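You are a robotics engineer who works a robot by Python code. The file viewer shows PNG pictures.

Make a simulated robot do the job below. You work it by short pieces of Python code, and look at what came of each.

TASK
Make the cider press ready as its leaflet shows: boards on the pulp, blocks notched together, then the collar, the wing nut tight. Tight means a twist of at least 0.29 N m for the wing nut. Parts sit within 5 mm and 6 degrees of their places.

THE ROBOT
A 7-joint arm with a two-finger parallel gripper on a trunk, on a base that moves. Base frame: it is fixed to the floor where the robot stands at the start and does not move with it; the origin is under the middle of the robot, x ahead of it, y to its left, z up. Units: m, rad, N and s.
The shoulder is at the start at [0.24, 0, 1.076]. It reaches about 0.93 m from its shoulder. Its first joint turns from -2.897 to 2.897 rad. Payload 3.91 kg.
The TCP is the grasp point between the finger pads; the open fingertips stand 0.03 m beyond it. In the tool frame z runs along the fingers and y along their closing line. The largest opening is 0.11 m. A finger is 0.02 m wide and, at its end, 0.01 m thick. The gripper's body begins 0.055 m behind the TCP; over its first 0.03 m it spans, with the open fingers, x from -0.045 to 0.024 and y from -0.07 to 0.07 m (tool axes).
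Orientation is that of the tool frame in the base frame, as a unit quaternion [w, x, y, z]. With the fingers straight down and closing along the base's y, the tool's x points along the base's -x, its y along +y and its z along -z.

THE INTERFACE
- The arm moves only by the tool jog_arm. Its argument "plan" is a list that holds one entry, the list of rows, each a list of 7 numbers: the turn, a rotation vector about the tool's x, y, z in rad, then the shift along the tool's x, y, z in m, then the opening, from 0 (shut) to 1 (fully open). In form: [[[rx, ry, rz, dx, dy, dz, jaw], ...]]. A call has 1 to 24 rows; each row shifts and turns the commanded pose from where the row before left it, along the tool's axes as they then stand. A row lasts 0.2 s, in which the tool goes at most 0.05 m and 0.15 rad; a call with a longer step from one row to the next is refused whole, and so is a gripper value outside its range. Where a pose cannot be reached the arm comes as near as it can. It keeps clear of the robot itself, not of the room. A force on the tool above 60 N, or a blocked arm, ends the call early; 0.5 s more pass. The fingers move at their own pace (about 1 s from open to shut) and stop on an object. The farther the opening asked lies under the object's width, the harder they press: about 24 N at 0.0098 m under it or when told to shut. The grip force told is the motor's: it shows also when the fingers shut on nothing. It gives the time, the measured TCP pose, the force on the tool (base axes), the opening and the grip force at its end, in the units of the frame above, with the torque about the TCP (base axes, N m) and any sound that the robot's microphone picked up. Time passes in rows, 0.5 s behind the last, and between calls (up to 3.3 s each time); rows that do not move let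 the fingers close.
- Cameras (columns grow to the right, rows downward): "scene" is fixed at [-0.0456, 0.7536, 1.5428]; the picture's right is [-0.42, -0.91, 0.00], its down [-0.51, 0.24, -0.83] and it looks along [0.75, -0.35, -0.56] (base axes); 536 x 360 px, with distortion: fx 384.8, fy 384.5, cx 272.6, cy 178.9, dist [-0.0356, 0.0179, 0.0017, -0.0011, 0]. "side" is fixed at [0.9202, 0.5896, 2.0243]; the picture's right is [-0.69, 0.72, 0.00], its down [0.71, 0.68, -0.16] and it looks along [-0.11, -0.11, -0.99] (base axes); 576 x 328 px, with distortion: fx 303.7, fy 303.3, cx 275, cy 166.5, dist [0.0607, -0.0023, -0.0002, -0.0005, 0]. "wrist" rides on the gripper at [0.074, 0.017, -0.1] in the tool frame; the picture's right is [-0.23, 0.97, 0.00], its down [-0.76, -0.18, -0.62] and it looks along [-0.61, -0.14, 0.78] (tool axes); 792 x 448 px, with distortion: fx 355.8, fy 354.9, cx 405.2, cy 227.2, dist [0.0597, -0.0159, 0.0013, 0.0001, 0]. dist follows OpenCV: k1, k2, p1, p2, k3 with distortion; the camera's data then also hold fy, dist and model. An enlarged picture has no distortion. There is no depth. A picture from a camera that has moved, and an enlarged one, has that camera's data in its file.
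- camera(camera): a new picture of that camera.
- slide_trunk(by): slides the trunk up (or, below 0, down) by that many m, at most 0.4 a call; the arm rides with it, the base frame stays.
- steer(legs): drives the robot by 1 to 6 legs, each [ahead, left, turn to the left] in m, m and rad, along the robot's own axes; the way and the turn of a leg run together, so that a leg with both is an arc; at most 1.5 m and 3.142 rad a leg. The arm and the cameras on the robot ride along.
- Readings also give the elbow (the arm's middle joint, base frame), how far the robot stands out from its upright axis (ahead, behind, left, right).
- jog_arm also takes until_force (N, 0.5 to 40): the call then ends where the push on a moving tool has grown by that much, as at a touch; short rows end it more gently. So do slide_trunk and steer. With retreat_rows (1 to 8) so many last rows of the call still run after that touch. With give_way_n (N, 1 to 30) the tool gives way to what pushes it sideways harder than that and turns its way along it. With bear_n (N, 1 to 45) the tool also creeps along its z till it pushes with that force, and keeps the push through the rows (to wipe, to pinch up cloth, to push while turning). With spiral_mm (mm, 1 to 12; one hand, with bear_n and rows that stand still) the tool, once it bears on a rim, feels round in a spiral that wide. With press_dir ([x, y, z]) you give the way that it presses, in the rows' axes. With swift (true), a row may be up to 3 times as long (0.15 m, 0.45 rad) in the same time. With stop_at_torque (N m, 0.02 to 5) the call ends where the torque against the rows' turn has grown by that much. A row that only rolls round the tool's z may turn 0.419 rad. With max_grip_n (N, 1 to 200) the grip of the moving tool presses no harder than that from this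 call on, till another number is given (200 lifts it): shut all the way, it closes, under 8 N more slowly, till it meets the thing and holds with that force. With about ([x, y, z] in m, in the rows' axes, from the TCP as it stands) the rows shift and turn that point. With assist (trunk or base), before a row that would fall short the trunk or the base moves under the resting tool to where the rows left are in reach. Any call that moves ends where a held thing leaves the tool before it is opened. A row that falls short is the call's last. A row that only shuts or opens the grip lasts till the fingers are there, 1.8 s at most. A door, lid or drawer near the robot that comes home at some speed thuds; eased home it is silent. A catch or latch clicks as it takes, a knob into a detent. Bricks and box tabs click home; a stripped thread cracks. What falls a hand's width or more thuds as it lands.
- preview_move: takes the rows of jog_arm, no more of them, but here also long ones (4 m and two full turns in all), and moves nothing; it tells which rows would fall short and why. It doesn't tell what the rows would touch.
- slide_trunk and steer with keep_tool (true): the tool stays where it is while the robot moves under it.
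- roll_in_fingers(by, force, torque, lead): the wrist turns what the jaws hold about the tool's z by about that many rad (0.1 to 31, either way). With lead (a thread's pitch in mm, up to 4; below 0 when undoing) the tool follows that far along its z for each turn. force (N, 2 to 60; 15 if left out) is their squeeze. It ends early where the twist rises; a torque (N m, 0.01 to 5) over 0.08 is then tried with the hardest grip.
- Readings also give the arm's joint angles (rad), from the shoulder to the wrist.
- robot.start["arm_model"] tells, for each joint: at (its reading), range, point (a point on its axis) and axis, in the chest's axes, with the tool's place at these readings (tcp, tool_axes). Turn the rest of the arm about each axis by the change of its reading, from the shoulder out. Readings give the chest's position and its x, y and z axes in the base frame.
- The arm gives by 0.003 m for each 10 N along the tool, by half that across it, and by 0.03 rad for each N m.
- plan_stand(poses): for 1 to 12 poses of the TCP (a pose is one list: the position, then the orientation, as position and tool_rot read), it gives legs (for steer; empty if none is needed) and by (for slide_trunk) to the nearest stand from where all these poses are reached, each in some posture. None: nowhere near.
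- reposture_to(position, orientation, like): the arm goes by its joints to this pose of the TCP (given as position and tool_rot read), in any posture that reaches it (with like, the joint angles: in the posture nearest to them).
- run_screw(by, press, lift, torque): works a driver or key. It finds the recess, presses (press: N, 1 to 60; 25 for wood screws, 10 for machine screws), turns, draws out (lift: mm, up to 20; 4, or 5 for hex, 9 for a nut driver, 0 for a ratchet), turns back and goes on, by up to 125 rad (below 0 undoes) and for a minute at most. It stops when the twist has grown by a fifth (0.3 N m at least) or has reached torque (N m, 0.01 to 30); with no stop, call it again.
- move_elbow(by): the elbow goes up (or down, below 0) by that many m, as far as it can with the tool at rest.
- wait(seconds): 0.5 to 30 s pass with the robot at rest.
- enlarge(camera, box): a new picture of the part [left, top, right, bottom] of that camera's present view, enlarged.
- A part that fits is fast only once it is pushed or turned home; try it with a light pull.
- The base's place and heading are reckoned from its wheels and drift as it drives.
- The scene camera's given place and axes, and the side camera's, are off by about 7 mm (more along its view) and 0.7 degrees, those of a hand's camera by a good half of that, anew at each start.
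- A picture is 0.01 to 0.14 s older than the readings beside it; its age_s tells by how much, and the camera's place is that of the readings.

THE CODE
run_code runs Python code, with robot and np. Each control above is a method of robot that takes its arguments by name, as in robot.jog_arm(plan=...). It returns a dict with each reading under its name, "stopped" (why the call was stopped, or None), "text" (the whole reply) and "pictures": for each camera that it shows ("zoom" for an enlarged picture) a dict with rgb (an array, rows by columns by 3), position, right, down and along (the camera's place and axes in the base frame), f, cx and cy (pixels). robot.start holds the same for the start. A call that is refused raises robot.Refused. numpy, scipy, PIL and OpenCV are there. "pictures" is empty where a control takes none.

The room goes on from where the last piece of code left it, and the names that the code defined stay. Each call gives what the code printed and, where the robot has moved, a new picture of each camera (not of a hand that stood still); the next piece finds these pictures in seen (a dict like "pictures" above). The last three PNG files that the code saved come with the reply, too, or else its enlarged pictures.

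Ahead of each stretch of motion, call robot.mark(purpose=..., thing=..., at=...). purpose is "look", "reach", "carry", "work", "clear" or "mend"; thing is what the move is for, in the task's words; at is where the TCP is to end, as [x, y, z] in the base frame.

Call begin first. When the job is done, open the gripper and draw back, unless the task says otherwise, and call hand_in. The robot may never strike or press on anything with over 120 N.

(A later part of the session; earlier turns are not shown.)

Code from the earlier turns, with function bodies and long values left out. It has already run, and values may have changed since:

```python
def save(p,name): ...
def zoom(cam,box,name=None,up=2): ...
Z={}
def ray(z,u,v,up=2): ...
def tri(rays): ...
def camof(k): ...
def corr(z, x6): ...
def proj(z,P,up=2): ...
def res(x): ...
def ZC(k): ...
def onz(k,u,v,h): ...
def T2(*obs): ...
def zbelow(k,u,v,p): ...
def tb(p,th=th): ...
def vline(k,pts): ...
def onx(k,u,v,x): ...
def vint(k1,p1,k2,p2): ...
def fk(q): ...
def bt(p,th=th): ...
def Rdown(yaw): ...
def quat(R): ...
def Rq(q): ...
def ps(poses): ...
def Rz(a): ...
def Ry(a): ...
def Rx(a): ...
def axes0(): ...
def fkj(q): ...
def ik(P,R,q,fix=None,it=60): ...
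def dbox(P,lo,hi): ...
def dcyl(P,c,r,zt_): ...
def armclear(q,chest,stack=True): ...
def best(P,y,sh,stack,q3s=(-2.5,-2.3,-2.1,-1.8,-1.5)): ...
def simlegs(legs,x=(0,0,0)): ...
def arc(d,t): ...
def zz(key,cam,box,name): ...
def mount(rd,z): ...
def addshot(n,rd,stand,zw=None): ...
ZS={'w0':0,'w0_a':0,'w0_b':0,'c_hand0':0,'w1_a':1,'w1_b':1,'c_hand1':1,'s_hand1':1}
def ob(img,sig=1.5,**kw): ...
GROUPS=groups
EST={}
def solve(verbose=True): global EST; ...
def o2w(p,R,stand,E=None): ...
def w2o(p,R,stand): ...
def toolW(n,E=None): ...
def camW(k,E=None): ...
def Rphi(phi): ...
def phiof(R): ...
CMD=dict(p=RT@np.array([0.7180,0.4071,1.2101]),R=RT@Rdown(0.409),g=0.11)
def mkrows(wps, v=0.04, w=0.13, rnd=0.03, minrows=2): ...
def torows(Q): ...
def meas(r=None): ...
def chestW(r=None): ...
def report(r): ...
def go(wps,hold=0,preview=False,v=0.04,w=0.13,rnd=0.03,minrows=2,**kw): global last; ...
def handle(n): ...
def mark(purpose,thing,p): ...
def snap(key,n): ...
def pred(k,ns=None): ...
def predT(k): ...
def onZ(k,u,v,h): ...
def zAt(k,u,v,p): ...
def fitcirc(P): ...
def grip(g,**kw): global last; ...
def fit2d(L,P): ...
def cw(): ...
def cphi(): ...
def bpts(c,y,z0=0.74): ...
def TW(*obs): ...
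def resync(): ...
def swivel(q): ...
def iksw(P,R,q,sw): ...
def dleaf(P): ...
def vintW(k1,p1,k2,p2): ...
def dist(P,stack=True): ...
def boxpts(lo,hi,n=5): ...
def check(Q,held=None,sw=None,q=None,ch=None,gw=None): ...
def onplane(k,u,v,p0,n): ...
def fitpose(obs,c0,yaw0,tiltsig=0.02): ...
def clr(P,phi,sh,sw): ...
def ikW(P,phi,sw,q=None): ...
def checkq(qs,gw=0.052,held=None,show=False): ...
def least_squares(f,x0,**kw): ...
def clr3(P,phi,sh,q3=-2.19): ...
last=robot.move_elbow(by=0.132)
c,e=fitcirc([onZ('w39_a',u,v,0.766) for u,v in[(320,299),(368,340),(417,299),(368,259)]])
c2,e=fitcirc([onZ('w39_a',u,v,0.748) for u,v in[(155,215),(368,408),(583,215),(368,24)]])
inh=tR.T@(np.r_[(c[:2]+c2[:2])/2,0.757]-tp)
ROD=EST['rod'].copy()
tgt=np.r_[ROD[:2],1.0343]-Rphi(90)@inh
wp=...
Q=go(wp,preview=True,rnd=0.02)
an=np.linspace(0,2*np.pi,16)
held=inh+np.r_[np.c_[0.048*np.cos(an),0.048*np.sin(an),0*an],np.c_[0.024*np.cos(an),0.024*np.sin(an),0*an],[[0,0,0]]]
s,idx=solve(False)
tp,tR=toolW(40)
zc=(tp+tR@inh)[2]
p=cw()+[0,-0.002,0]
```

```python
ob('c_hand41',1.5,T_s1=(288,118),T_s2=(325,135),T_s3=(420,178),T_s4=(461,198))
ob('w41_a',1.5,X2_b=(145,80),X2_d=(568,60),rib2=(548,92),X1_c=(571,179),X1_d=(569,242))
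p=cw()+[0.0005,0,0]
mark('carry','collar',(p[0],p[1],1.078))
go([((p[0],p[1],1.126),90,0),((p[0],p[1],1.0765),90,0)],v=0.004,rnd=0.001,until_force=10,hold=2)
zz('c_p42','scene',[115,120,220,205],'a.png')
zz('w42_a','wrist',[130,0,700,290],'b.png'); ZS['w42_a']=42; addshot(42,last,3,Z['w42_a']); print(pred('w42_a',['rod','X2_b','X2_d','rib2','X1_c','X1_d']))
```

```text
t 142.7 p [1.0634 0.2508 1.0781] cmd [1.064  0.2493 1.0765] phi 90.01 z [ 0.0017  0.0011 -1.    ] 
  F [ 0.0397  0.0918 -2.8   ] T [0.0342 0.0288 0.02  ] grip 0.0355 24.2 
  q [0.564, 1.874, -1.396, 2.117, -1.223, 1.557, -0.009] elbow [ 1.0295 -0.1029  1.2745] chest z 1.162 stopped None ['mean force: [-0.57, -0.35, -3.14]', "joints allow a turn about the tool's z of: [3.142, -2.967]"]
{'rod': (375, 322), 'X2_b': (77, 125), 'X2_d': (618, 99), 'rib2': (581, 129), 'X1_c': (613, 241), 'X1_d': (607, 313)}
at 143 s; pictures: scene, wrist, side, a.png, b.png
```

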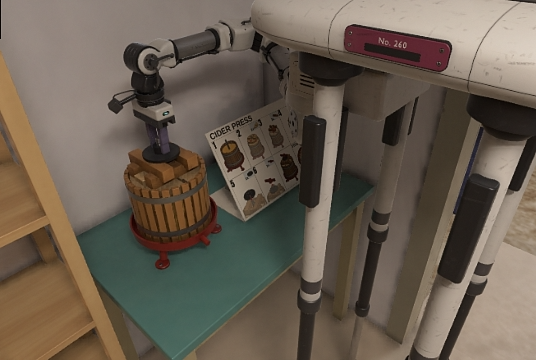

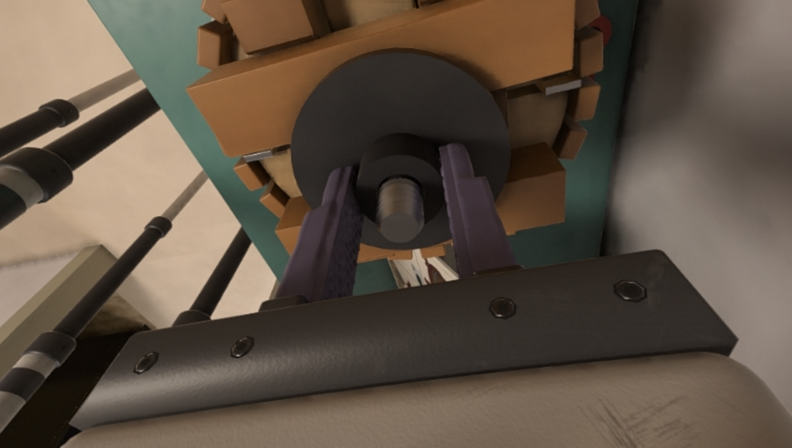

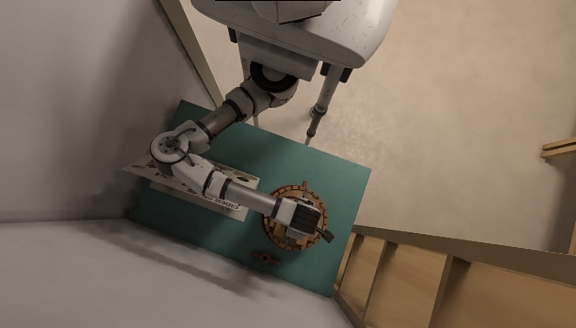

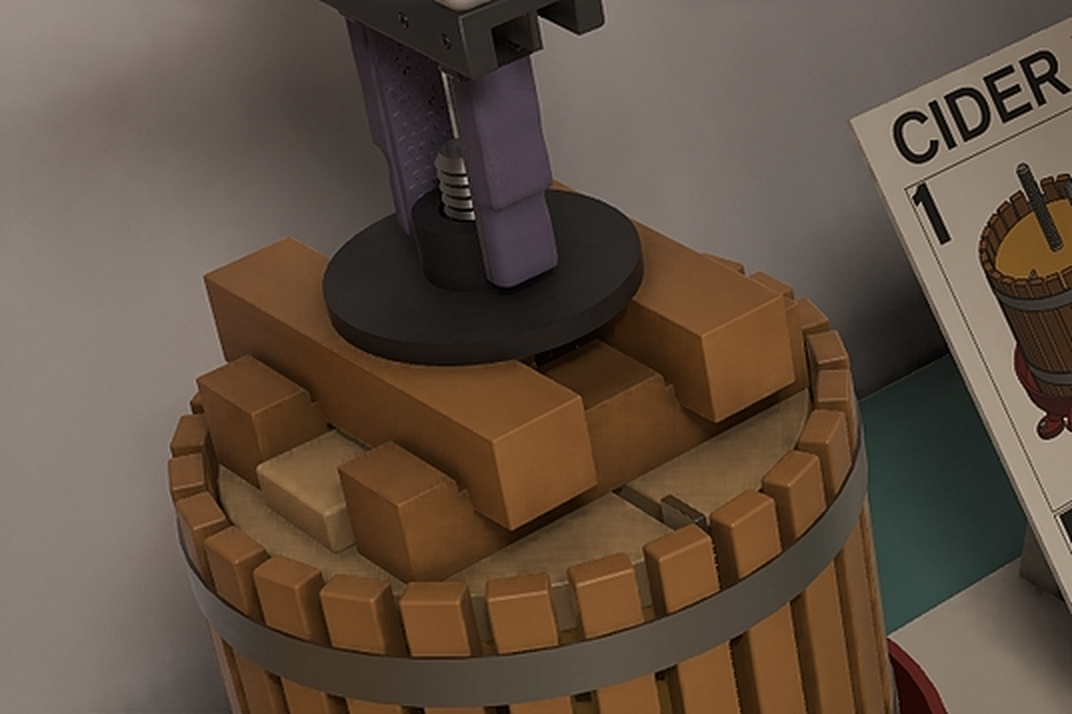

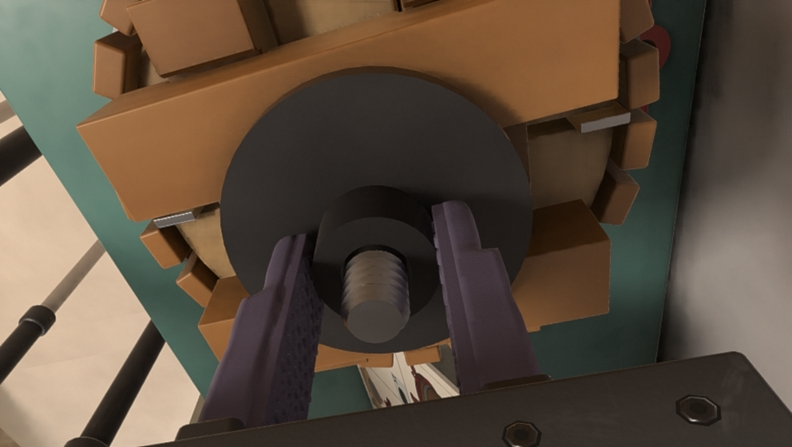

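```python
ob('w42_a',1.5,rod=(375,322),X2_b=(77,124),X2_d=(618,99),rib2=(581,129),X1_c=(611,239),X1_d=(608,312))
ob('w11_a',2,NUT=(636,53)); ob('s_back',1.5,NUT=(514,356)); ob('w12',1.5,NUT=(600,105))
s,idx=solve(False); print(np.sqrt(np.mean(s.fun**2)),EST['rod'],EST['st',3],EST['NUT']); tp,tR=toolW(42); print(tp+tR@inh)
NUT=EST['NUT'].copy(); gp=np.array([NUT[0],NUT[1],0.778])
p=cw()
wp=[((p[0],p[1],1.135),90,0.058),((1.232,0.21,1.125),90,0.058),((1.24,gp[1],1.0),90,0.058),((1.24,gp[1],0.885),90,0.058)]
g0=CMD['g'];CMD['g']=0.054;Q=go(wp,preview=True,rnd=0.018);CMD['g']=g0; check(Q[1:],sw=0); check(Q[1:],sw=10); print(Q[:4])
mark('clear','collar',(p[0],p[1],1.135))
grip(0.054)
mark('reach','wing nut',gp)
go(wp,rnd=0.018); print(swivel(last['joint angles']))
zz('w43_a','wrist',[230,0,600,210],'a.png'); ZS['w43_a']=43; addshot(43,last,3,Z['w43_a']); print(pred('w43_a',['NUT']))
zz('c_p43','scene',[115,120,220,205],'b.png')
zz('s_p43','side',[250,178,346,256],'c.png')
```

```text
0.48610744675477047 [1.0631 0.2491 1.0825] [-0.0028 -0.0055 -0.0053] [1.2527 0.2042 0.7695]
[1.0635 0.2489 1.0343]
14 rows; every row is in reach
{'upper': (0.064, 'leaf', 12), 'elb': (0.043, 'leaf', 12), 'fore': (0.034, 'back', 8), 'wrist': (0.032, 'back', 12), 'cam': (0.033, 'back', 12), 'body': (0.017, 'press', 12), 'fing': (0.017, 'rod', 0)} 
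end q [ 0.5139  1.4798 -1.6666  1.6281 -1.6677  1.4807 -0.4609]
{'upper': (0.1, 'leaf', 12), 'elb': (0.074, 'leaf', 12), 'fore': (0.034, 'back', 8), 'wrist': (0.032, 'back', 12), 'cam': (0.033, 'back', 12), 'body': (0.017, 'press', 12), 'fing': (0.017, 'rod', 0)} 
end q [ 0.4942  1.605  -1.786   1.6281 -1.5486  1.354  -0.4561]
[[ 1.0667  0.255   1.0886 90.282   0.0548]
 [ 1.0687  0.2546  1.1179 90.2959  0.057 ]
 [ 1.0989  0.2477  1.1328 90.3038  0.058 ]
 [ 1.136   0.2393  1.1309 90.3039  0.058 ]]
t 143.5 p [1.0635 0.2507 1.0781] cmd [1.0642 0.2492 1.0765] phi 89.98 z [ 0.0044  0.0005 -1.    ] 
  F [0.1984 0.4589 0.2   ] T [0. 0. 0.] grip 0.0536 0.0 
  q [0.564, 1.874, -1.396, 2.115, -1.225, 1.557, -0.009] elbow [ 1.0295 -0.1029  1.2745] chest z 1.162 stopped None ['mean force: [0.17, 0.18, -1.2]', "joints allow a turn about the tool's z of: [3.142, -2.967]"]
t 146.7 p [1.241  0.2044 0.8864] cmd [1.24   0.2042 0.885 ] phi 90.08 z [ 0.0017  0.0011 -1.    ] 
  F [-0.3275  0.2505 -1.    ] T [ 0.0251  0.0327 -0.01  ] grip 0.0578 0.1 
  q [0.499, 1.571, -1.751, 1.625, -1.581, 1.391, -0.459] elbow [ 1.0574 -0.0918  1.1556] chest z 1.162 stopped None ["joints allow a turn about the tool's z of: [3.491, -2.443]"]
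7.149432658778198
{'NUT': (407, 210)}
at 147 s; pictures: scene, wrist, side, a.png, b.png, c.png
```

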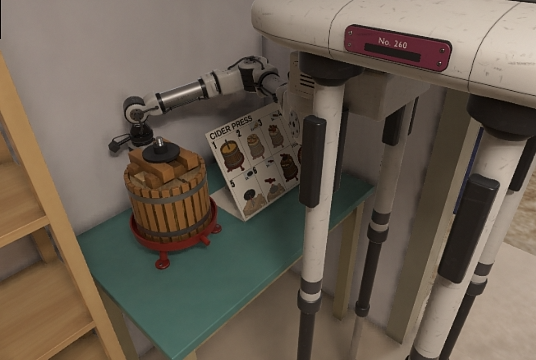

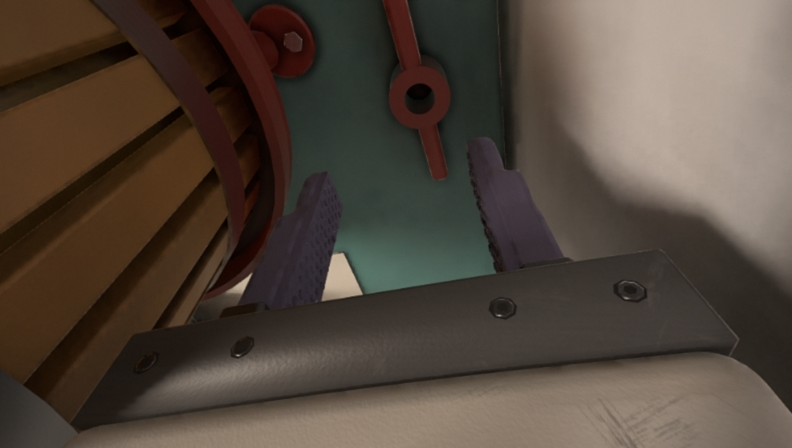

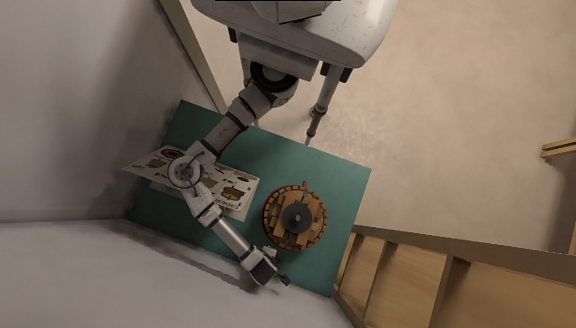

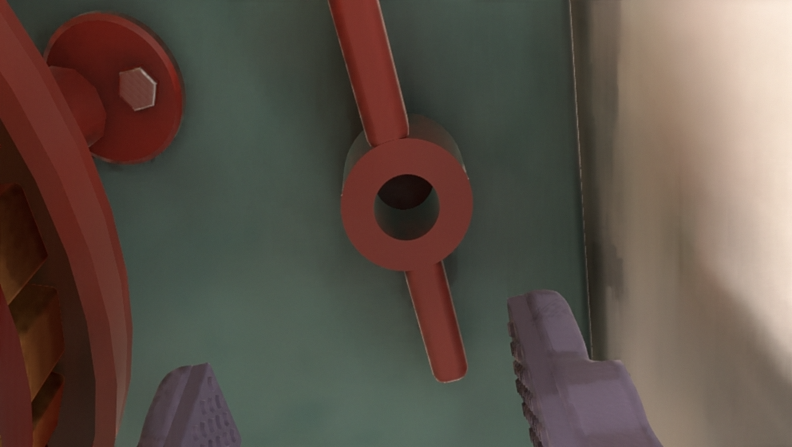

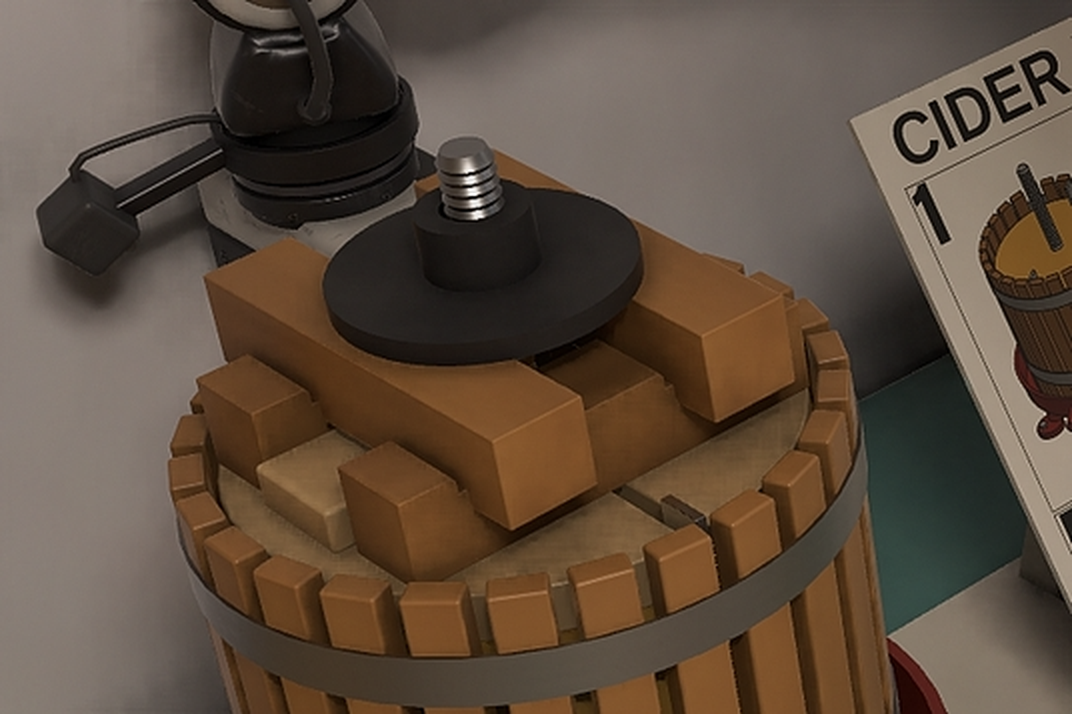

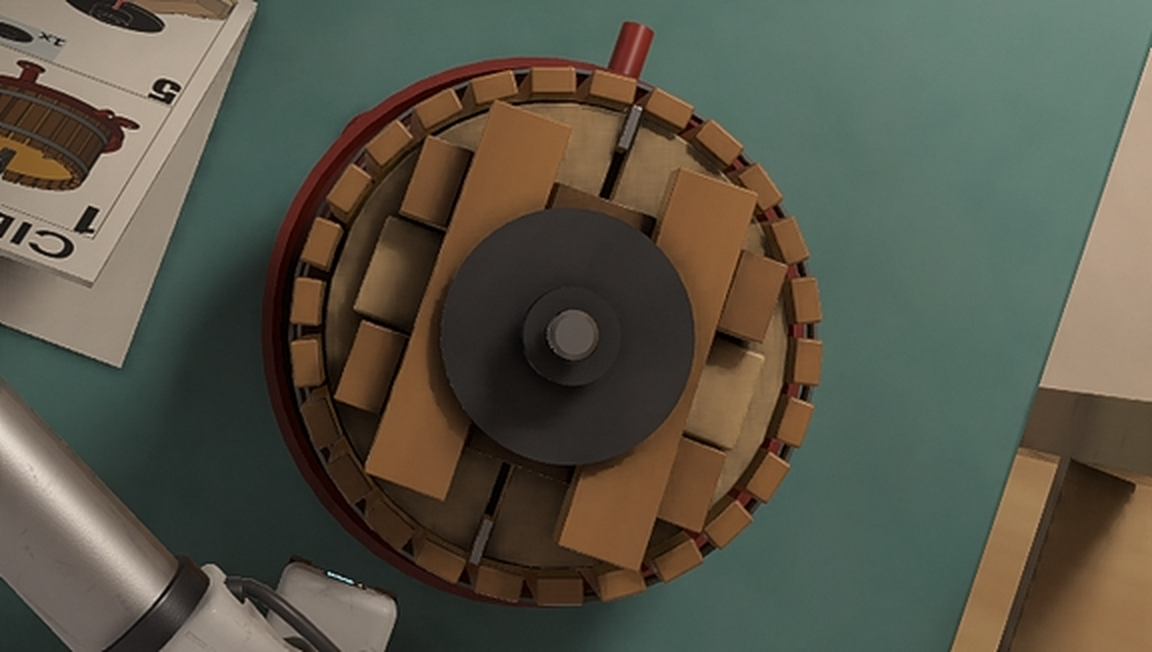

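```python
ob('w43_a',1.5,NUT=(407,207))
s,idx=solve(False); NUT=EST['NUT'].copy(); print(NUT)
print(fitcirc([onZ('w43_a',u,v,NUT[2]) for u,v in[(374,207),(407,240),(440,207),(407,174)]]),fitcirc([onZ('w43_a',u,v,NUT[2]) for u,v in[(341,205),(407,271),(473,205),(407,138)]]))
wt=onZ('w43_a',450,381,NUT[2]); print(wt-NUT,np.degrees(np.arctan2(*(NUT-wt)[1::-1])), 'hole bottom edge',onZ('w43_a',405,209,0.74)-NUT)
print('table back edge',onZ('w43_a',570,10,0.74),onZ('w43_a',590,350,0.74))
gp=np.array([NUT[0]-0.0005,NUT[1],0.777])
for sw in(7,20,30): check(mkrows([(gp,90,0.058)]),sw=sw)
last=robot.move_elbow(by=0.09); report(last); print(swivel(last['joint angles']))
if swivel(last['joint angles'])>25:
    go([((gp[0]-0.002,gp[1],0.812),90,0.058)],v=0.02); print(swivel(last['joint angles']))
    zz('w44_a','wrist',[230,40,600,250],'a.png'); ZS['w44_a']=44; addshot(44,last,3,Z['w44_a']); print(pred('w44_a',['NUT']))
```

```text
[1.2528 0.2043 0.7685]
(array([1.2527, 0.2041, 0.0095]), np.float64(2.6657797881267375e-05)) (array([1.2527, 0.2041, 0.019 ]), np.float64(1.0844442265716542e-05))
[ 0.0022 -0.0599  0.    ] 92.14810022953576 hole bottom edge [-0.0018 -0.0101 -0.0285]
table back edge [1.3074 0.238  0.74  ] [1.3066 0.1282 0.74  ]
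{'upper': (0.037, 'leaf', 4), 'elb': (-0.005, 'leaf', 4), 'fore': (0.015, 'leaf', 4), 'wrist': (0.02, 'back', 4), 'cam': (0.021, 'back', 4), 'body': (0.007, 'press', 4), 'fing': (0.015, 'press', 1)} 
end q [ 0.4403  1.419  -1.8732  1.4704 -1.6984  1.2577 -0.5108]
{'upper': (0.072, 'leaf', 4), 'elb': (0.028, 'leaf', 4), 'fore': (0.022, 'back', 4), 'wrist': (0.02, 'back', 4), 'cam': (0.021, 'back', 4), 'body': (0.007, 'press', 4), 'fing': (0.015, 'press', 1)} 
end q [ 0.385   1.5562 -2.0326  1.4704 -1.5372  1.11   -0.5033]
{'upper': (0.102, 'leaf', 4), 'elb': (0.053, 'leaf', 4), 'fore': (0.022, 'back', 4), 'wrist': (0.02, 'back', 4), 'cam': (0.021, 'back', 4), 'body': (0.007, 'press', 4), 'fing': (0.015, 'press', 1)} 
end q [ 0.3251  1.6588 -2.1664  1.4704 -1.3986  0.9919 -0.5173]
t 147.8 p [1.241  0.2041 0.8868] cmd [1.24   0.2041 0.885 ] phi 89.96 z [ 0.0044  0.0005 -1.    ] 
  F [ 1.1957  0.2456 -0.2   ] T [-0.0184  0.0079  0.04  ] grip 0.0578 0.0 
  q [0.421, 1.819, -2.011, 1.627, -1.325, 1.129, -0.489] elbow [ 1.0589 -0.0625  1.2367] chest z 1.1624 stopped None []
27.796036322704538
t 149.4 p [1.2514 0.2048 0.8133] cmd [1.2503 0.2043 0.812 ] phi 90.06 z [ 0.0017  0.0011 -1.    ] 
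  F [-0.2084  0.5259 -0.3   ] T [ 0.0223  0.0012 -0.02  ] grip 0.0578 0.1 
  q [0.363, 1.691, -2.091, 1.518, -1.405, 1.061, -0.506] elbow [ 1.0718 -0.0485  1.1868] chest z 1.1624 stopped None ["joints allow a turn about the tool's z of: [3.665, -2.443]"]
27.08522711047856
{'NUT': (372, 253)}
at 149 s; pictures: scene, wrist, side, a.png
```

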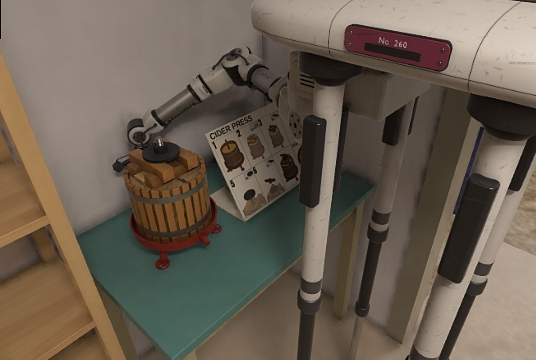

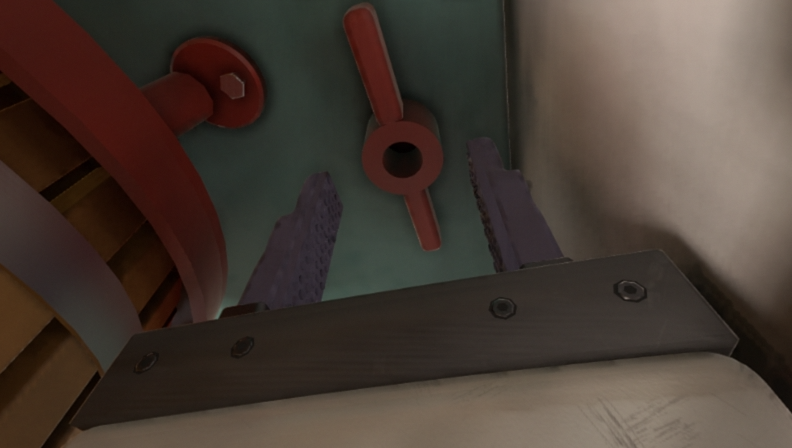

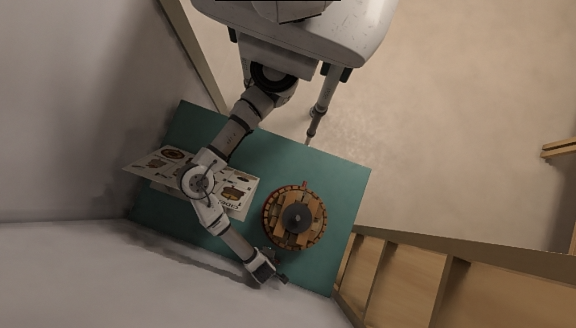

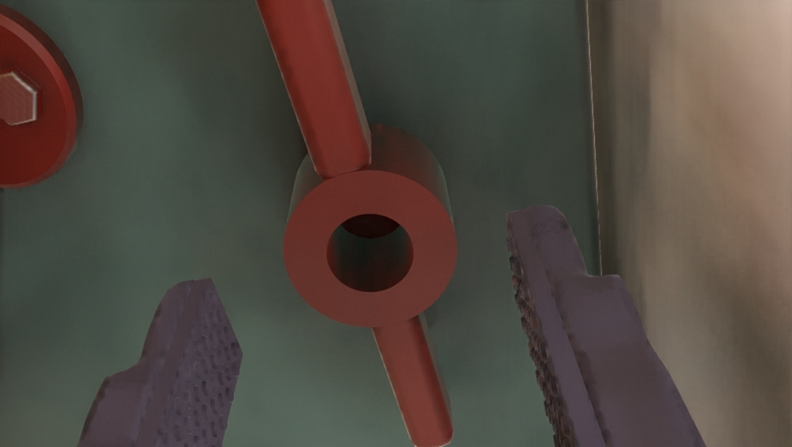

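```python
gp=np.array([NUT[0]-0.001,NUT[1]-0.0005,0.778])
mark('reach','wing nut',gp)
go([(gp,90,0.056)],v=0.008,until_force=6); print(swivel(last['joint angles']))
if not last['stopped'] and np.linalg.norm(last['contact_force'])<3 and np.linalg.norm(meas()[0][:2]-NUT[:2])<0.0022: grip(0)
zz('w45_a','wrist',[270,100,540,280],'a.png'); ZS['w45_a']=45; addshot(45,last,3,Z['w45_a']); print(pred('w45_a',['NUT']))
```

```text
t 151.3 p [1.2528 0.2054 0.7785] cmd [1.2518 0.2038 0.778 ] phi 90.06 z [ 0.0017  0.0011 -1.    ] 
  F [-0.2654 -0.8658  0.5   ] T [0. 0. 0.] grip 0.0578 0.0 
  q [0.342, 1.632, -2.126, 1.47, -1.438, 1.026, -0.511] elbow [ 1.0753 -0.0431  1.1667] chest z 1.1624 stopped None ["joints allow a turn about the tool's z of: [3.665, -2.443]"]
26.953608478406558
t 152.3 p [1.2527 0.2056 0.7785] cmd [1.2518 0.2038 0.778 ] phi 90.06 z [ 0.0017  0.0011 -1.    ] 
  F [-0.32   -1.4959 -0.3   ] T [-0.0092  0.004  -0.01  ] grip 0.0377 24.6 
  q [0.34, 1.632, -2.126, 1.47, -1.438, 1.026, -0.511] elbow [ 1.0753 -0.0431  1.1667] chest z 1.1624 stopped None ['mean force: [-0.27, 0.05, 0.29]', "joints allow a turn about the tool's z of: [3.665, -2.443]"]
{'NUT': (386, 258)}
at 152 s; pictures: scene, wrist, side, a.png
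```

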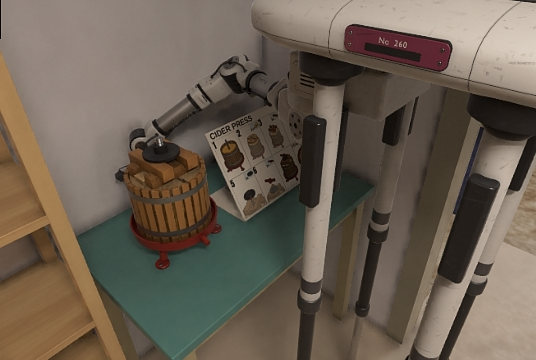

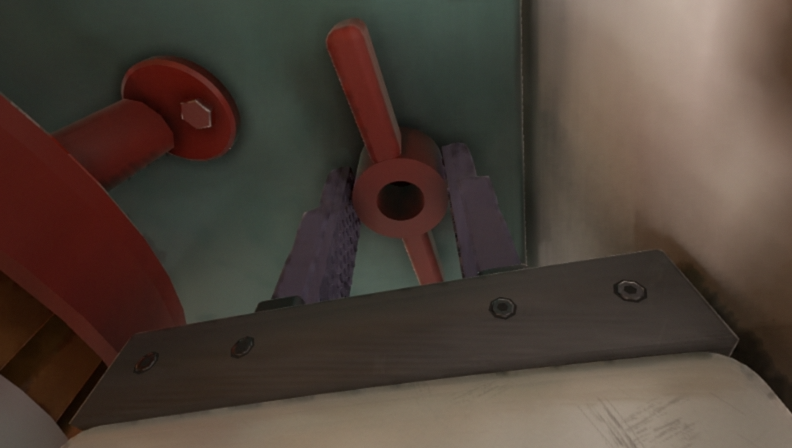

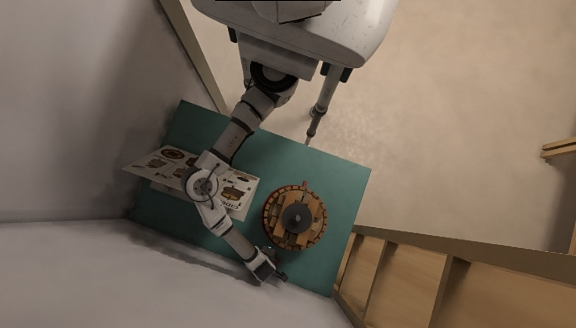

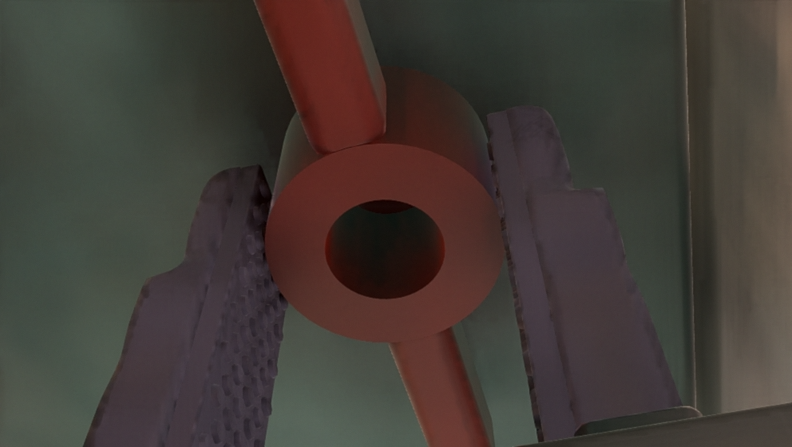

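```python
tp,tR=toolW(45); c,e=fitcirc([onZ('w45_a',u,v,0.7683) for u,v in[(325,249),(385,299),(445,249),(385,200)]]); c2,e=fitcirc([onZ('w45_a',u,v,0.7683) for u,v in[(266,243),(385,343),(504,243),(385,143)]]); print(c,c2)
inh=tR.T@(np.r_[(c[:2]+c2[:2])/2,0.7683]-tp); inh[2]+=0.0283; print(inh)
ROD=EST['rod'].copy(); ph=250; tgt=ROD-Rphi(ph)@inh; print(tgt)
p=cw()
wp=[((p[0]-0.002,p[1],0.85),90,0),((1.24,0.205,1.03),92,0),((1.21,0.21,1.15),150,0),((tgt[0]+0.01,tgt[1]-0.002,1.155),238,0),((tgt[0],tgt[1],1.129),ph,0)]
Q=go(wp,preview=True,rnd=0.02,w=0.148)
held=inh+np.r_[boxpts([-0.063,-0.007,-0.028],[0.063,0.007,-0.008],7),boxpts([-0.019,-0.019,-0.028],[0.019,0.019,0],5)]
STACKZ=1.043; check(Q[:4],held); check(Q[3:],held,sw=5)
```

```text
[1.2529 0.2054 0.0094] [1.2529 0.2054 0.0188]
[-0.0002  0.0002  0.0385]
[1.0632 0.2488 1.121 ]
27 rows; every row is in reach
{'upper': (0.103, 'leaf', 0), 'elb': (0.056, 'leaf', 0), 'fore': (0.023, 'back', 0), 'wrist': (0.021, 'back', 0), 'cam': (0.022, 'back', 0), 'body': (0.009, 'back', 0), 'fing': (0.033, 'press', 2), 'held': (0.039, 'press', 2)} 
end q [ 0.4223  1.8297 -1.9862  1.6061 -1.3036  1.1604 -0.5209]
{'upper': (0.089, 'leaf', 0), 'elb': (0.07, 'leaf', 0), 'fore': (0.027, 'back', 0), 'wrist': (0.025, 'back', 0), 'cam': (0.027, 'back', 0), 'body': (0.013, 'back', 0), 'fing': (0.016, 'rod', 23), 'held': (0.006, 'rod', 23)} 
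end q [ 0.5477  1.8444 -1.2522  2.059  -1.1768  1.7109 -2.7931]
at 152 s; pictures: scene, wrist, side
```

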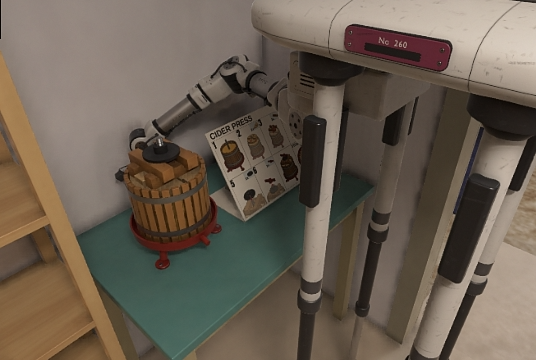

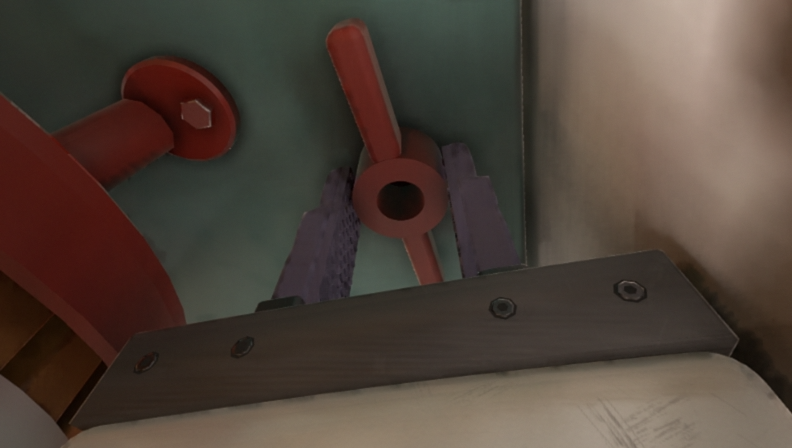

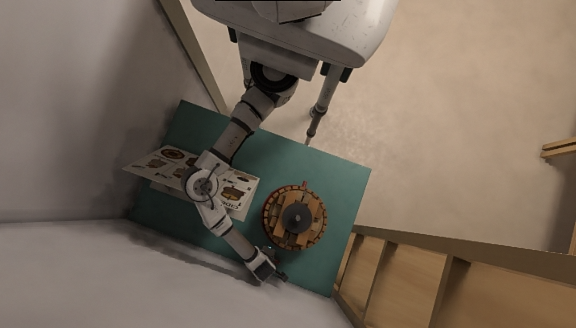

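```python
mark('carry','wing nut',tgt)
go([((p[0]-0.002,p[1],0.85),90,0),((1.24,0.205,1.02),90,0)],v=0.035,rnd=0.02)
if not last['stopped']:
    go([((1.21,0.21,1.15),145,0),((tgt[0]+0.008,tgt[1]-0.002,1.155),232,0),((tgt[0],tgt[1],1.129),ph,0)],rnd=0.025,w=0.148)
print(swivel(last['joint angles']))
zz('w46_a','wrist',[130,0,700,290],'a.png'); ZS['w46_a']=46; addshot(46,last,3,Z['w46_a']); print(pred('w46_a',['rod','rib1','rib2']+GROUPS[-1]))
zz('c_hand46','scene',[110,80,215,170],'b.png'); ZS['c_hand46']=46; print(predT('c_hand46'))
```

```text
t 154.7 p [1.24   0.2066 1.0195] cmd [1.24  0.205 1.02 ] phi 90.06 z [ 0.0017  0.0011 -1.    ] 
  F [-0.1836  0.0794 -3.2   ] T [-0.0211 -0.0236  0.02  ] grip 0.0377 24.3 
  q [0.499, 1.904, -1.728, 1.634, -1.244, 1.4, -0.506] elbow [ 1.0419 -0.0851  1.2731] chest z 1.1619 stopped None ["joints allow a turn about the tool's z of: [3.491, -2.443]"]
t 159.6 p [1.0625 0.2496 1.1286] cmd [1.0632 0.2488 1.129 ] phi -110.30 z [ 0.0037  0.0016 -1.    ] 
  F [ 0.6946 -0.4093 -3.    ] T [-0.0208  0.0526 -0.03  ] grip 0.0377 24.2 
  q [0.511, 1.759, -1.201, 2.061, -1.227, 1.796, -2.751] elbow [ 1.0457 -0.0954  1.2427] chest z 1.1617 stopped None ["joints allow a turn about the tool's z of: [5.934, -0.175]"]
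-1.38760249871161
{'rod': (375, 221), 'rib1': (534, 22), 'rib2': (252, 210), 'X1_c': (202, 215), 'X1_d': (145, 155), 'X2_b': (602, 169), 'X2_d': (273, 288)}
{'T_s1': (559, 171), 'T_s2': (541, 147), 'T_s3': (498, 92), 'T_s4': (482, 70), 'T_b1': (401, 202), 'T_b2': (385, 177), 'T_b3': (348, 119), 'T_b4': (333, 97), 'F_pp': (545, 430), 'F_pm': (514, 382), 'F_mp': (482, 444), 'F_mm': (452, 396)}
at 160 s; pictures: scene, wrist, side, a.png, b.png
```

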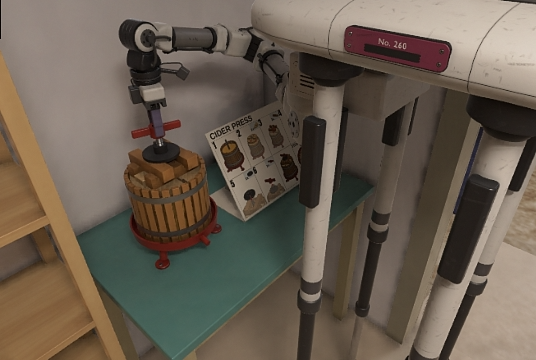

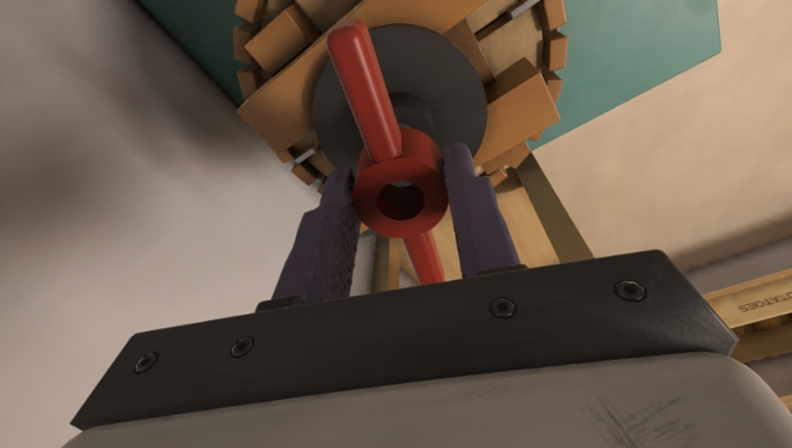

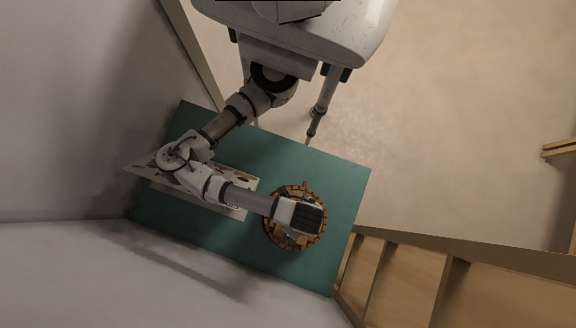

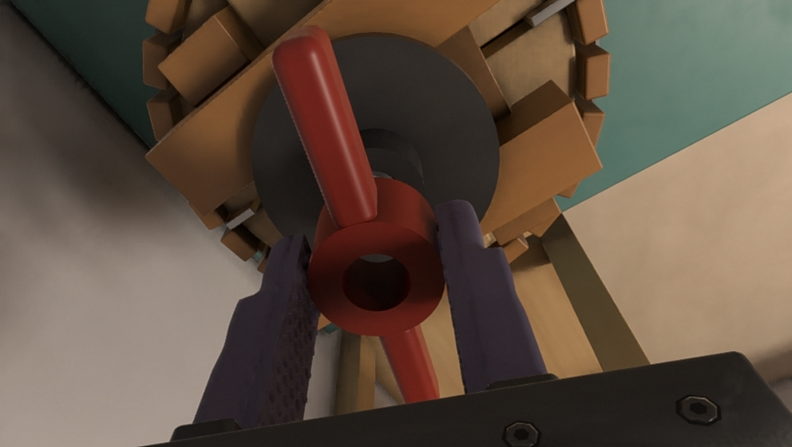

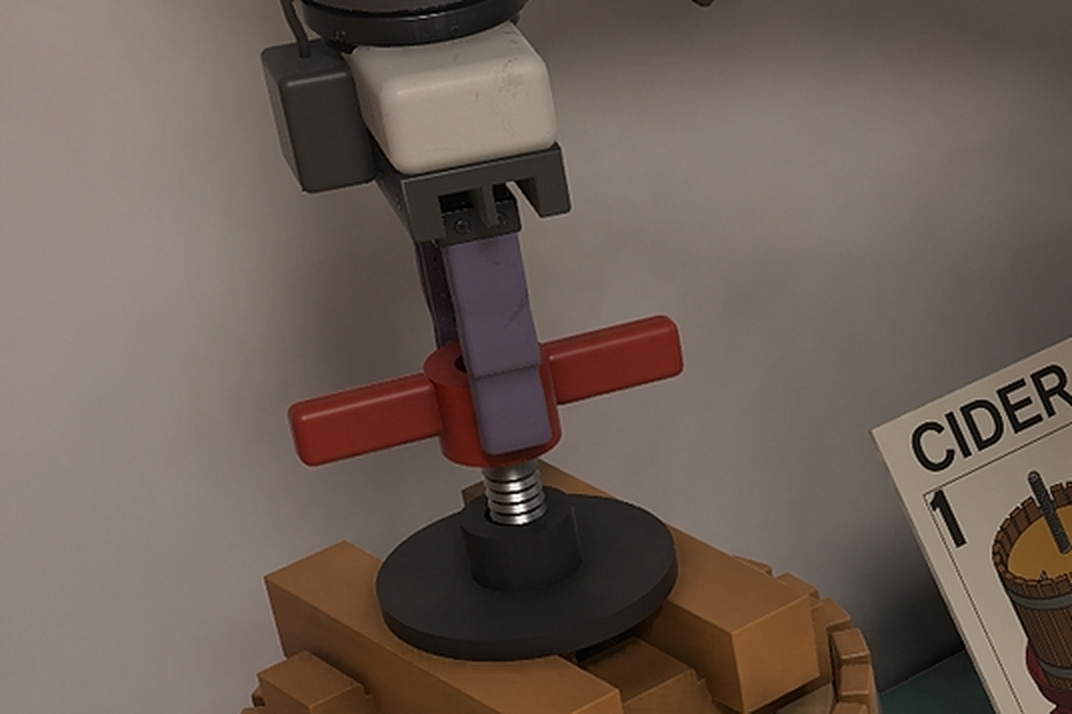

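```python
p=cw()
go([((p[0]+0.0002,p[1]-0.0002,1.112),ph,0)],v=0.002,until_force=5,hold=2)
zz('c_hand47','scene',[110,80,215,170],'a.png')
zz('w47_a','wrist',[130,0,700,290],'b.png'); ZS['w47_a']=47; addshot(47,last,3,Z['w47_a']); print(pred('w47_a',['rod','rib1','rib2']+GROUPS[-1]))
```

```text
t 161.9 p [1.0644 0.2509 1.1189] cmd [1.0634 0.2486 1.112 ] phi -110.30 z [ 0.005   0.0086 -1.    ] 
  F [ 1.977   2.3046 -2.1   ] T [-0.0263 -0.0104  0.01  ] grip 0.0377 23.8 
  q [0.517, 1.742, -1.218, 2.073, -1.25, 1.78, -2.751] elbow [ 1.0475 -0.0978  1.2355] chest z 1.1617 stopped stopped in row 9: the force on the tool changed by as much as was asked; the commanded pose now lies on the row's line, as far along as the tool got ["joints allow a turn about the tool's z of: [5.934, -0.175]", "stopped in row 9: the force on the tool changed by as much as was asked; the commanded pose now lies on the row's line, as far along as the tool got"]
STOPPED: commanded pose unknown
{'rod': (377, 229), 'rib1': (542, 17), 'rib2': (249, 214), 'X1_c': (195, 220), 'X1_d': (136, 159), 'X2_b': (614, 172), 'X2_d': (271, 295)}
at 162 s; pictures: scene, wrist, side, a.png, b.png
```

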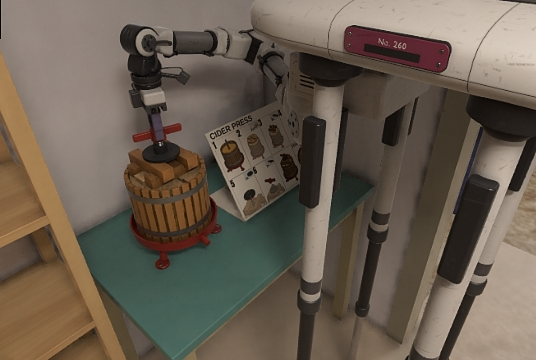

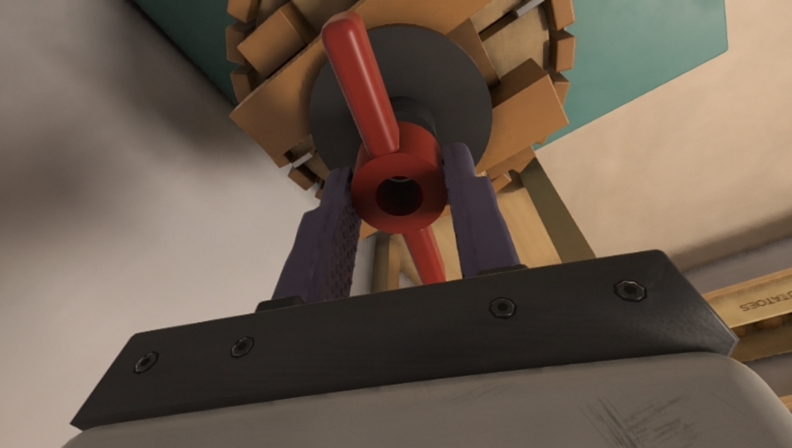

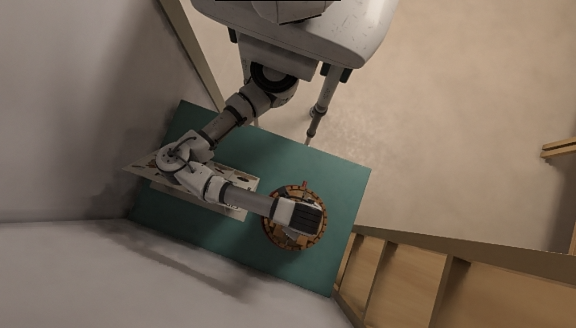

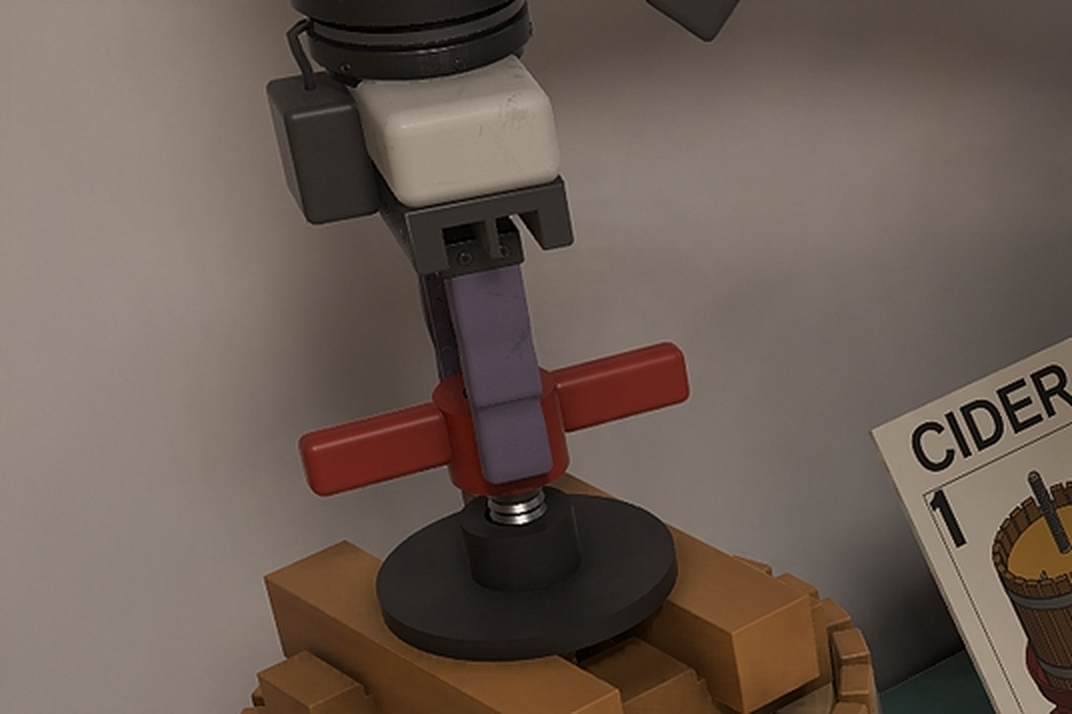

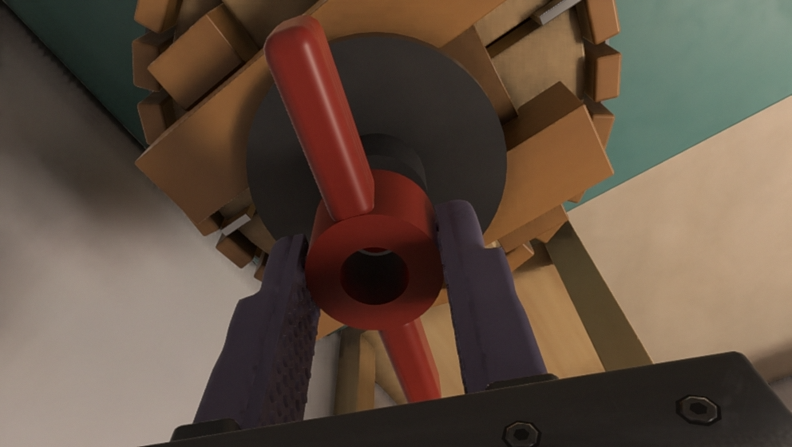

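```python
zz('w47_b','wrist',[270,100,540,280],'a.png'); ZS['w47_b']=47
zz('c_n47','scene',[125,112,195,160],'b.png')
zc=camW('c_n47'); print(proj(zc,[[ROD[0],ROD[1],h_] for h_ in(1.06,1.08,1.109)],2))
print(proj(camW('w47_b'),[[ROD[0],ROD[1],1.1087]],1))
```

```text
[[541.2919 491.7615]
 [520.7178 389.9995]
 [490.0254 238.1907]]
[[383.9984 238.4564]]
at 162 s; pictures: a.png, b.png
```

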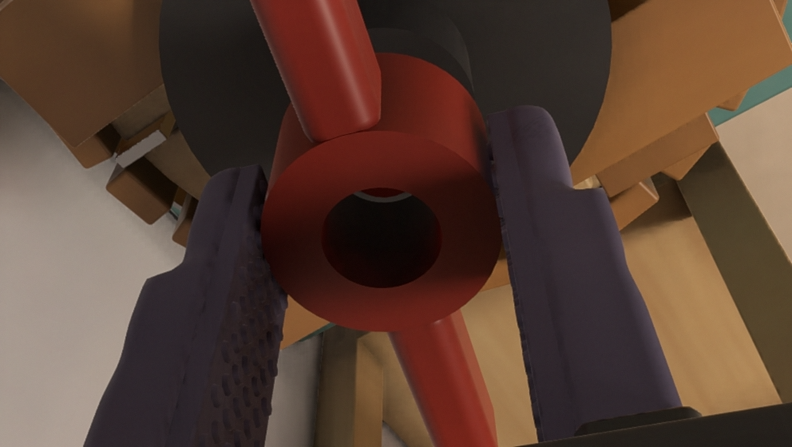

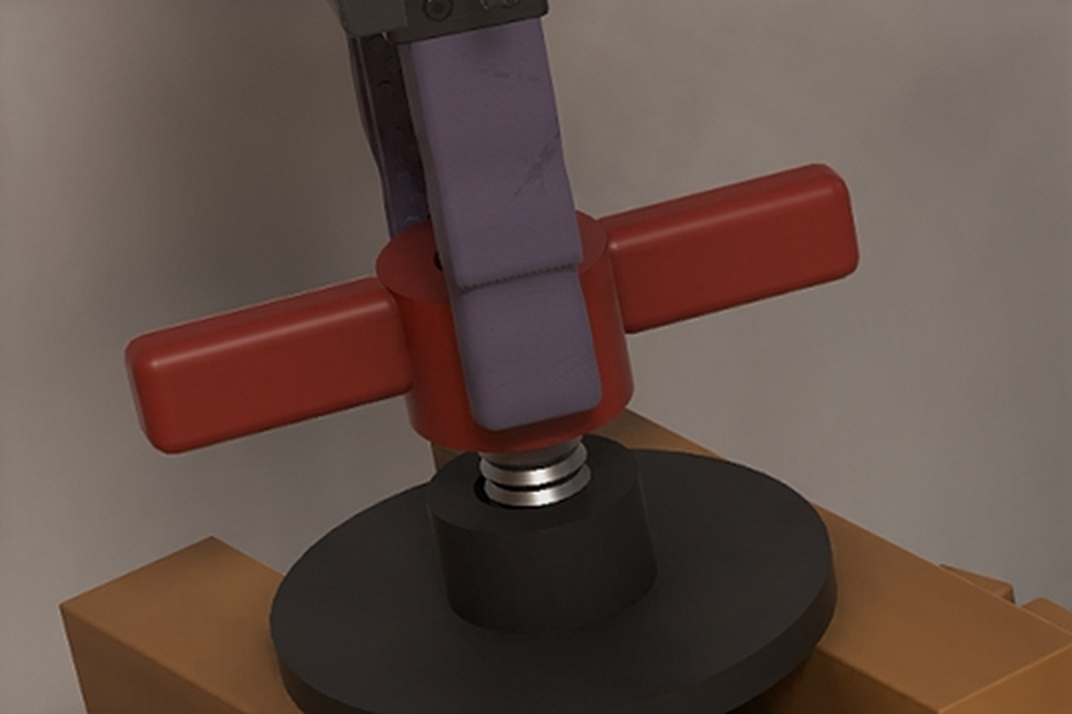

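```python
mark('work','wing nut',(ROD[0],ROD[1],1.114))
rows=[[0,0,0,-0.0013,0,0,0]]+[[0,0,0.25,0,0,0,0]]*23
try:
    last=robot.jog_arm(plan=[rows],about=[0.0016,0,0],bear_n=5,stop_at_torque=0.35); report(last)
except robot.Refused as e: print('refused',e)
zz('c_n48','scene',[125,112,195,160],'a.png')
zz('w48_b','wrist',[270,100,540,280],'b.png'); ZS['w48_b']=48; addshot(48,last,3,Z['w48_b'])
```

```text
t 167.2 p [1.063  0.2517 1.1154] cmd [1.0634 0.2486 1.112 ] phi -79.40 z [ 0.0012 -0.0016 -1.    ] 
  F [ 3.4234 -1.1534 -0.7   ] T [-0.0318 -0.0734  0.    ] grip 0.0377 24.2 
  q [0.62, 2.18, -1.457, 2.073, -0.983, 1.377, 2.805] elbow [ 0.9856 -0.091   1.3728] chest z 1.1617 stopped None ["joints allow a turn about the tool's z of: [0.175, -5.934]"]
at 167 s; pictures: scene, wrist, side, a.png, b.png
```

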